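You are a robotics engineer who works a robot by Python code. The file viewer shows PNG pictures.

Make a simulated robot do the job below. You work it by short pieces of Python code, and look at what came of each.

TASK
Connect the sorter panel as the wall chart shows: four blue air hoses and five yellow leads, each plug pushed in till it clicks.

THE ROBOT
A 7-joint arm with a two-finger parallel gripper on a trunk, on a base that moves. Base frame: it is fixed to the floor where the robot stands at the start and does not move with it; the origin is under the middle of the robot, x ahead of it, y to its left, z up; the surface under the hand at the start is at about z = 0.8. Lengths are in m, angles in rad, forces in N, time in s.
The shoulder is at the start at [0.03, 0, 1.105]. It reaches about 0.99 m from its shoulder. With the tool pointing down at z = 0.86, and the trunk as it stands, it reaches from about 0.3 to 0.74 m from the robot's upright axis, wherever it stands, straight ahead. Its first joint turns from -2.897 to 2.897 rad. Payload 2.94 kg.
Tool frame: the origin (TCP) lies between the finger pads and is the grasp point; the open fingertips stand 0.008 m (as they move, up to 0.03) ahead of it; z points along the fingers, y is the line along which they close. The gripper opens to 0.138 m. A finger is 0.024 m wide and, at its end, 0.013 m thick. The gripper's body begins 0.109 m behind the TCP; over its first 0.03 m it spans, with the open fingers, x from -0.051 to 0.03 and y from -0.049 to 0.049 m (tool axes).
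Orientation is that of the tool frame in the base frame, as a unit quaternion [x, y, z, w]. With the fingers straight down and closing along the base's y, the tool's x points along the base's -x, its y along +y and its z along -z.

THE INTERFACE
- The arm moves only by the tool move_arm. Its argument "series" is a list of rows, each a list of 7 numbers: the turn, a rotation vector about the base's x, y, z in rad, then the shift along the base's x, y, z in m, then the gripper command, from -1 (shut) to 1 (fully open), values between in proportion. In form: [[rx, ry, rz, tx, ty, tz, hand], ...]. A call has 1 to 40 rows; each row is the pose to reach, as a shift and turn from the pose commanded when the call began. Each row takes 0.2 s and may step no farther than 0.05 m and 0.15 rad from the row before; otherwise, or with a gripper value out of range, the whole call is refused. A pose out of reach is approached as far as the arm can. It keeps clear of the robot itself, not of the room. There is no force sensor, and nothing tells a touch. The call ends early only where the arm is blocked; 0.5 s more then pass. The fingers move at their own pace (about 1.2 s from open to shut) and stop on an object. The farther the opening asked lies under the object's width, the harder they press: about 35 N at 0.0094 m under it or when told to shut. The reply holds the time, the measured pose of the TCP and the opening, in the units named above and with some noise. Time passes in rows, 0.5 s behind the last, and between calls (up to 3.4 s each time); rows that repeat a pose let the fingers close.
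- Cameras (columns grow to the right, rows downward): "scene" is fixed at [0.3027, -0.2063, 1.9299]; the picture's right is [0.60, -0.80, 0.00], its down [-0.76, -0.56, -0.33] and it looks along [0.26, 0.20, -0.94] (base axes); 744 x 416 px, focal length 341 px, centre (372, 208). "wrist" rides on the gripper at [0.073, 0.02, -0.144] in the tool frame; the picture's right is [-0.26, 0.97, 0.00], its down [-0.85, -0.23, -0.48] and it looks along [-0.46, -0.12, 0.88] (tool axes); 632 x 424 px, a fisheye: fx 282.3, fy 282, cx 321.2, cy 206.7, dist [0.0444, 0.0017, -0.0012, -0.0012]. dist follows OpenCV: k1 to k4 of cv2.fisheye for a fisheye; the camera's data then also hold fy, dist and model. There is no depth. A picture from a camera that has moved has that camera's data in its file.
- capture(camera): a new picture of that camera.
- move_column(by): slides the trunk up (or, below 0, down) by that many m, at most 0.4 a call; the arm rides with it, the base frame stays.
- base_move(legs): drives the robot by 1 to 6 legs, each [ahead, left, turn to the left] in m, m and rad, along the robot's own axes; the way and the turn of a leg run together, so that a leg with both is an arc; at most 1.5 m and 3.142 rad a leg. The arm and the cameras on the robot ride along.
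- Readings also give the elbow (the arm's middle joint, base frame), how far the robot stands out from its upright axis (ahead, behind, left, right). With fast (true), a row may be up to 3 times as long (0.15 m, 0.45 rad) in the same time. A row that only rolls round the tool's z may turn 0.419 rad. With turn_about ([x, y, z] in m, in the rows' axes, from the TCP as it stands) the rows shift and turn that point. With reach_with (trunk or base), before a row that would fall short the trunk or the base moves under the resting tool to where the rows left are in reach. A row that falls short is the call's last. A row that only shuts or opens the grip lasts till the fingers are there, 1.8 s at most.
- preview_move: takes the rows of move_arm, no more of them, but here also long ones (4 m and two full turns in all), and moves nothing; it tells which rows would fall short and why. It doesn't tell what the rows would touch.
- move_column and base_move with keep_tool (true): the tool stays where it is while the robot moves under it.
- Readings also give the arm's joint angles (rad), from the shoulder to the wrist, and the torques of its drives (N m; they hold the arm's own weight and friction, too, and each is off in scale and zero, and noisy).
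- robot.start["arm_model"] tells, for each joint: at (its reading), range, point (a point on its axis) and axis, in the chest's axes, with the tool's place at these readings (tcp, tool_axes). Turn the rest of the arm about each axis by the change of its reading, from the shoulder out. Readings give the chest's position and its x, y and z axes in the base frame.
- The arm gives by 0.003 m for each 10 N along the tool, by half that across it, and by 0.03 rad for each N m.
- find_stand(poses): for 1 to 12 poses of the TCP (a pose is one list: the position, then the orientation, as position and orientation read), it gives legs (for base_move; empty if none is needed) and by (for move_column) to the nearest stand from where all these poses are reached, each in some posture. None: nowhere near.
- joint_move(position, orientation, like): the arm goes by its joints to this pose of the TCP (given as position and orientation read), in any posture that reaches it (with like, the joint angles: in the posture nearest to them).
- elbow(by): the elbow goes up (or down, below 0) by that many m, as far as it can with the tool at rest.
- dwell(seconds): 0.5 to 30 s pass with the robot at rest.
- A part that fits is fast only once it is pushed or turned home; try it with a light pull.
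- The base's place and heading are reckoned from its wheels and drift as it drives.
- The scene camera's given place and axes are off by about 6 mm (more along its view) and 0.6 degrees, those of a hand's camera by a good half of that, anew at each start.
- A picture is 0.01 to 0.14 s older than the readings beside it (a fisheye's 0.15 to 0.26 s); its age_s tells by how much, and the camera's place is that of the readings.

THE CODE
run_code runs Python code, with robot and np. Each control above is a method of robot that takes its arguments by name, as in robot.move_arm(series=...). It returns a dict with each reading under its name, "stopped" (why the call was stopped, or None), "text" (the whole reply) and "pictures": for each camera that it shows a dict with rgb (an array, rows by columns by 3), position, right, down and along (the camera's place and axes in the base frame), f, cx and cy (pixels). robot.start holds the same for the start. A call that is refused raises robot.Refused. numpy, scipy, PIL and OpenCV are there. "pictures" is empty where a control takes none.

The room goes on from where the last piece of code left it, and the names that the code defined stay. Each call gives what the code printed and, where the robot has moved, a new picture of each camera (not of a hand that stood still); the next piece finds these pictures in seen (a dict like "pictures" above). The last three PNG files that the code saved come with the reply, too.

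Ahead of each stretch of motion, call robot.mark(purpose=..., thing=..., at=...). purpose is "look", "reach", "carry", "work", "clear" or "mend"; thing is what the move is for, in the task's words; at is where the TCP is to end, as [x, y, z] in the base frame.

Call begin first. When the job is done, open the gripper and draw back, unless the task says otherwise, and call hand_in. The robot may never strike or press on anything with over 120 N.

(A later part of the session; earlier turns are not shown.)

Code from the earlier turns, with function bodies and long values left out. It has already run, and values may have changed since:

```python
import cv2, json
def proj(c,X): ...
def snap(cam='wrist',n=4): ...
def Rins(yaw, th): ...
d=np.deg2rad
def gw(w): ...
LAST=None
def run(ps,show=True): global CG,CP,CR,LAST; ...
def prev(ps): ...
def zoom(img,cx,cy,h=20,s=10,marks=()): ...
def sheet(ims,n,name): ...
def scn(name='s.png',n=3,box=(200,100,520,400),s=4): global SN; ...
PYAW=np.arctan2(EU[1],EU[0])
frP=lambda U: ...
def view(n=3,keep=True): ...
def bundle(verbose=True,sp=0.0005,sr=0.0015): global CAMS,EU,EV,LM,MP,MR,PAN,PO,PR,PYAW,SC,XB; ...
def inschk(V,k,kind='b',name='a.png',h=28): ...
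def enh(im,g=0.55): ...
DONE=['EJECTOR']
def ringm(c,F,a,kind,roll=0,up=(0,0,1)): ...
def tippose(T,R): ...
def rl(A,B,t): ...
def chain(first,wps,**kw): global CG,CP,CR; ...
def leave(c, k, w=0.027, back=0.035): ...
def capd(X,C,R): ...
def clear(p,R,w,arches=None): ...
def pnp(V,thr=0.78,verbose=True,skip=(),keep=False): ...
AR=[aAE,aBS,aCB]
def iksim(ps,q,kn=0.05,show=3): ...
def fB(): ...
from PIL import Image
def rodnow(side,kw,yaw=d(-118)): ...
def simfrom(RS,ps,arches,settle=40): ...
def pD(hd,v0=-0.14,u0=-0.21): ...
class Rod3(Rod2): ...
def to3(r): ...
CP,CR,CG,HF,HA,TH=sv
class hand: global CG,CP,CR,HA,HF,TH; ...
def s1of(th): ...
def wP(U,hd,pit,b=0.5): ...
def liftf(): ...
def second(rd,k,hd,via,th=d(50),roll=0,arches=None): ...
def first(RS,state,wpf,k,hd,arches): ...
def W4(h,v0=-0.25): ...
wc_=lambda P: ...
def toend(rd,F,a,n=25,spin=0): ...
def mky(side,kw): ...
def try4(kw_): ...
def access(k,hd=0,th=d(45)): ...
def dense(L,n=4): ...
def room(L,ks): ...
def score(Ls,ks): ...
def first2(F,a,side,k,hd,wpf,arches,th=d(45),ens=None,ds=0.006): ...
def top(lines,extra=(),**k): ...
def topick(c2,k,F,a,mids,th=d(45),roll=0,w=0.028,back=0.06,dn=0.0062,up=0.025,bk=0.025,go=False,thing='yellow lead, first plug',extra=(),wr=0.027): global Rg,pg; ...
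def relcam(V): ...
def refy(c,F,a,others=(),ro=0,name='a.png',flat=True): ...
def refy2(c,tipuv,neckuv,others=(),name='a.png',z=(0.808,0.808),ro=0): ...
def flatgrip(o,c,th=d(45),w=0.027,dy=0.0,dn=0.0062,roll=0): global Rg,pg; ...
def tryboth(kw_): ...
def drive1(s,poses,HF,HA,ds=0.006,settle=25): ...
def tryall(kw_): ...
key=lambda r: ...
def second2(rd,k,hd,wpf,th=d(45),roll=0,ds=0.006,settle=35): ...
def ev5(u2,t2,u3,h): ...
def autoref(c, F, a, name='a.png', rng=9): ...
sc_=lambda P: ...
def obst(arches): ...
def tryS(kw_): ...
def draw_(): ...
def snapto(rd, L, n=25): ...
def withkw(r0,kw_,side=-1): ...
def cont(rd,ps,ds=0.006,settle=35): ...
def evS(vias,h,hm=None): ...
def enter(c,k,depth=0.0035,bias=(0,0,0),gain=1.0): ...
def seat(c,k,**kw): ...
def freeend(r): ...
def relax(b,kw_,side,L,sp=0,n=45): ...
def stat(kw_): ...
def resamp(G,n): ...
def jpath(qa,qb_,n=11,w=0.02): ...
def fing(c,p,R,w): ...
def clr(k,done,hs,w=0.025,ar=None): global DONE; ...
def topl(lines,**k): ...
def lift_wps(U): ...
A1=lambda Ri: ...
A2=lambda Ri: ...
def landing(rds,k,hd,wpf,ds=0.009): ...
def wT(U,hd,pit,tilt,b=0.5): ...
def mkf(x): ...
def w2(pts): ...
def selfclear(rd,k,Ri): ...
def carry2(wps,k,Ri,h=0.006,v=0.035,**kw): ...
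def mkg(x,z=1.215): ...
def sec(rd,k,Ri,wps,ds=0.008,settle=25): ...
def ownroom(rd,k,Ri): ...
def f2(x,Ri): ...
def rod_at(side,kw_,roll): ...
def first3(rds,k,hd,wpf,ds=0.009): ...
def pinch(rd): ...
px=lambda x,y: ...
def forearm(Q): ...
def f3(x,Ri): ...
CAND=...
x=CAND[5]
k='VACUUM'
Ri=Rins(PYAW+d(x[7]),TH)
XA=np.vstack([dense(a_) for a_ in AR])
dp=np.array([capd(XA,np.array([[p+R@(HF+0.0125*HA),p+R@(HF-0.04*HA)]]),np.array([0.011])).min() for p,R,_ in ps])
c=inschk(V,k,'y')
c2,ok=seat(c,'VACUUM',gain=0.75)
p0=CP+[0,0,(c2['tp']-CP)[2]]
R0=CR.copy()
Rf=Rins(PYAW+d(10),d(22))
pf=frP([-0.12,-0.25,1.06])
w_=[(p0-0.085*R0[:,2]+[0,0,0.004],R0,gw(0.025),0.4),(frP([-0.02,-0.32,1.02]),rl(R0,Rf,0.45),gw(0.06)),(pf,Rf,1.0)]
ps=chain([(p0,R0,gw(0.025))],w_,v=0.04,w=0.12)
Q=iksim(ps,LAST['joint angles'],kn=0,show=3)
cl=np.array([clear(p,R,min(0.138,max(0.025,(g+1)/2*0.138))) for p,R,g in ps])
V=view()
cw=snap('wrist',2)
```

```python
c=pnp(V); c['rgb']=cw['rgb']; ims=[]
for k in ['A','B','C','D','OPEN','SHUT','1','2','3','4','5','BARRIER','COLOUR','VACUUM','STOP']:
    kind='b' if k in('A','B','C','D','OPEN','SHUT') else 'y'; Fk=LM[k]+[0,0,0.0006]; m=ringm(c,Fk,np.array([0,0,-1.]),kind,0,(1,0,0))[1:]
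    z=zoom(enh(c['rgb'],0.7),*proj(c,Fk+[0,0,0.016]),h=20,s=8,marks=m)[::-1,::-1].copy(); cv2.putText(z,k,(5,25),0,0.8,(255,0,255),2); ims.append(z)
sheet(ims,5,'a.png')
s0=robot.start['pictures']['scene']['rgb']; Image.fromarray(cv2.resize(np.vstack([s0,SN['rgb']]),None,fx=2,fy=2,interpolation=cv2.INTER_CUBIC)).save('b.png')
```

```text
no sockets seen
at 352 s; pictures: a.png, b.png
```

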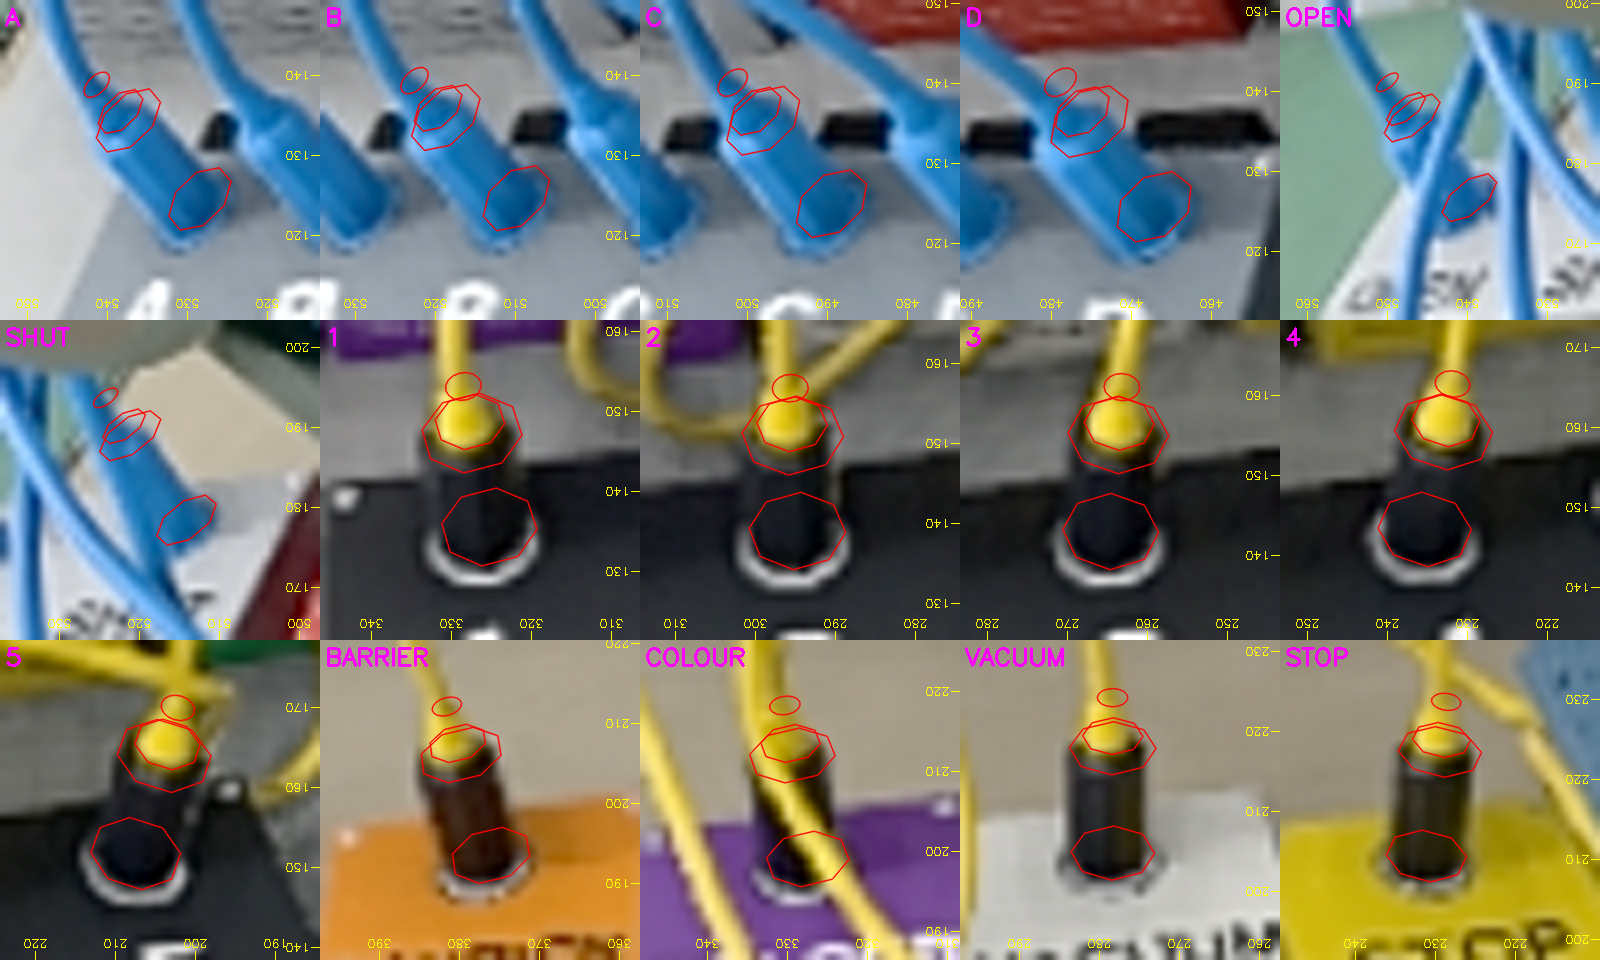

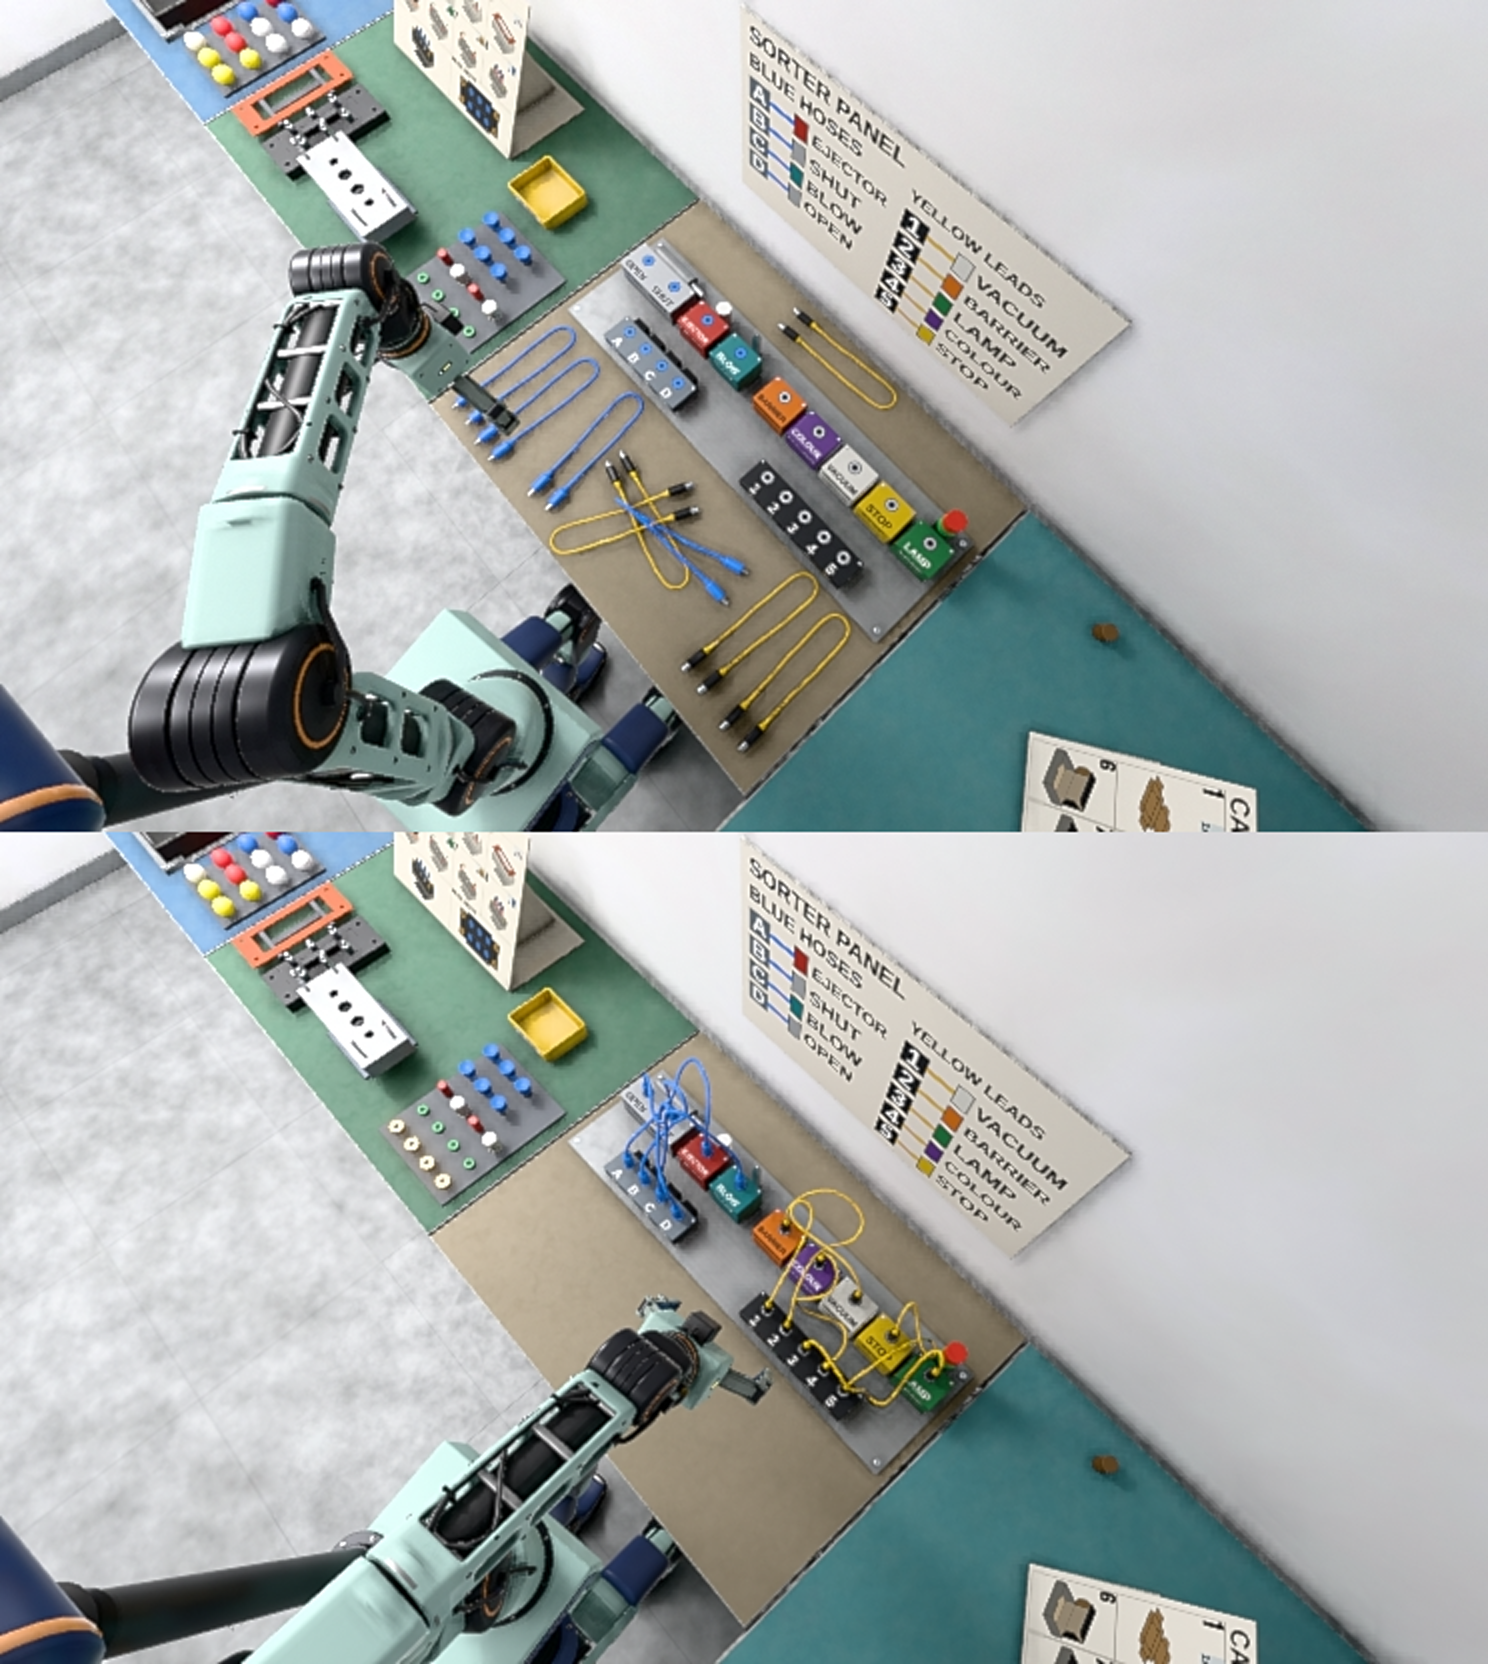

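Request:
hand_in()

```text
Handed in.
```

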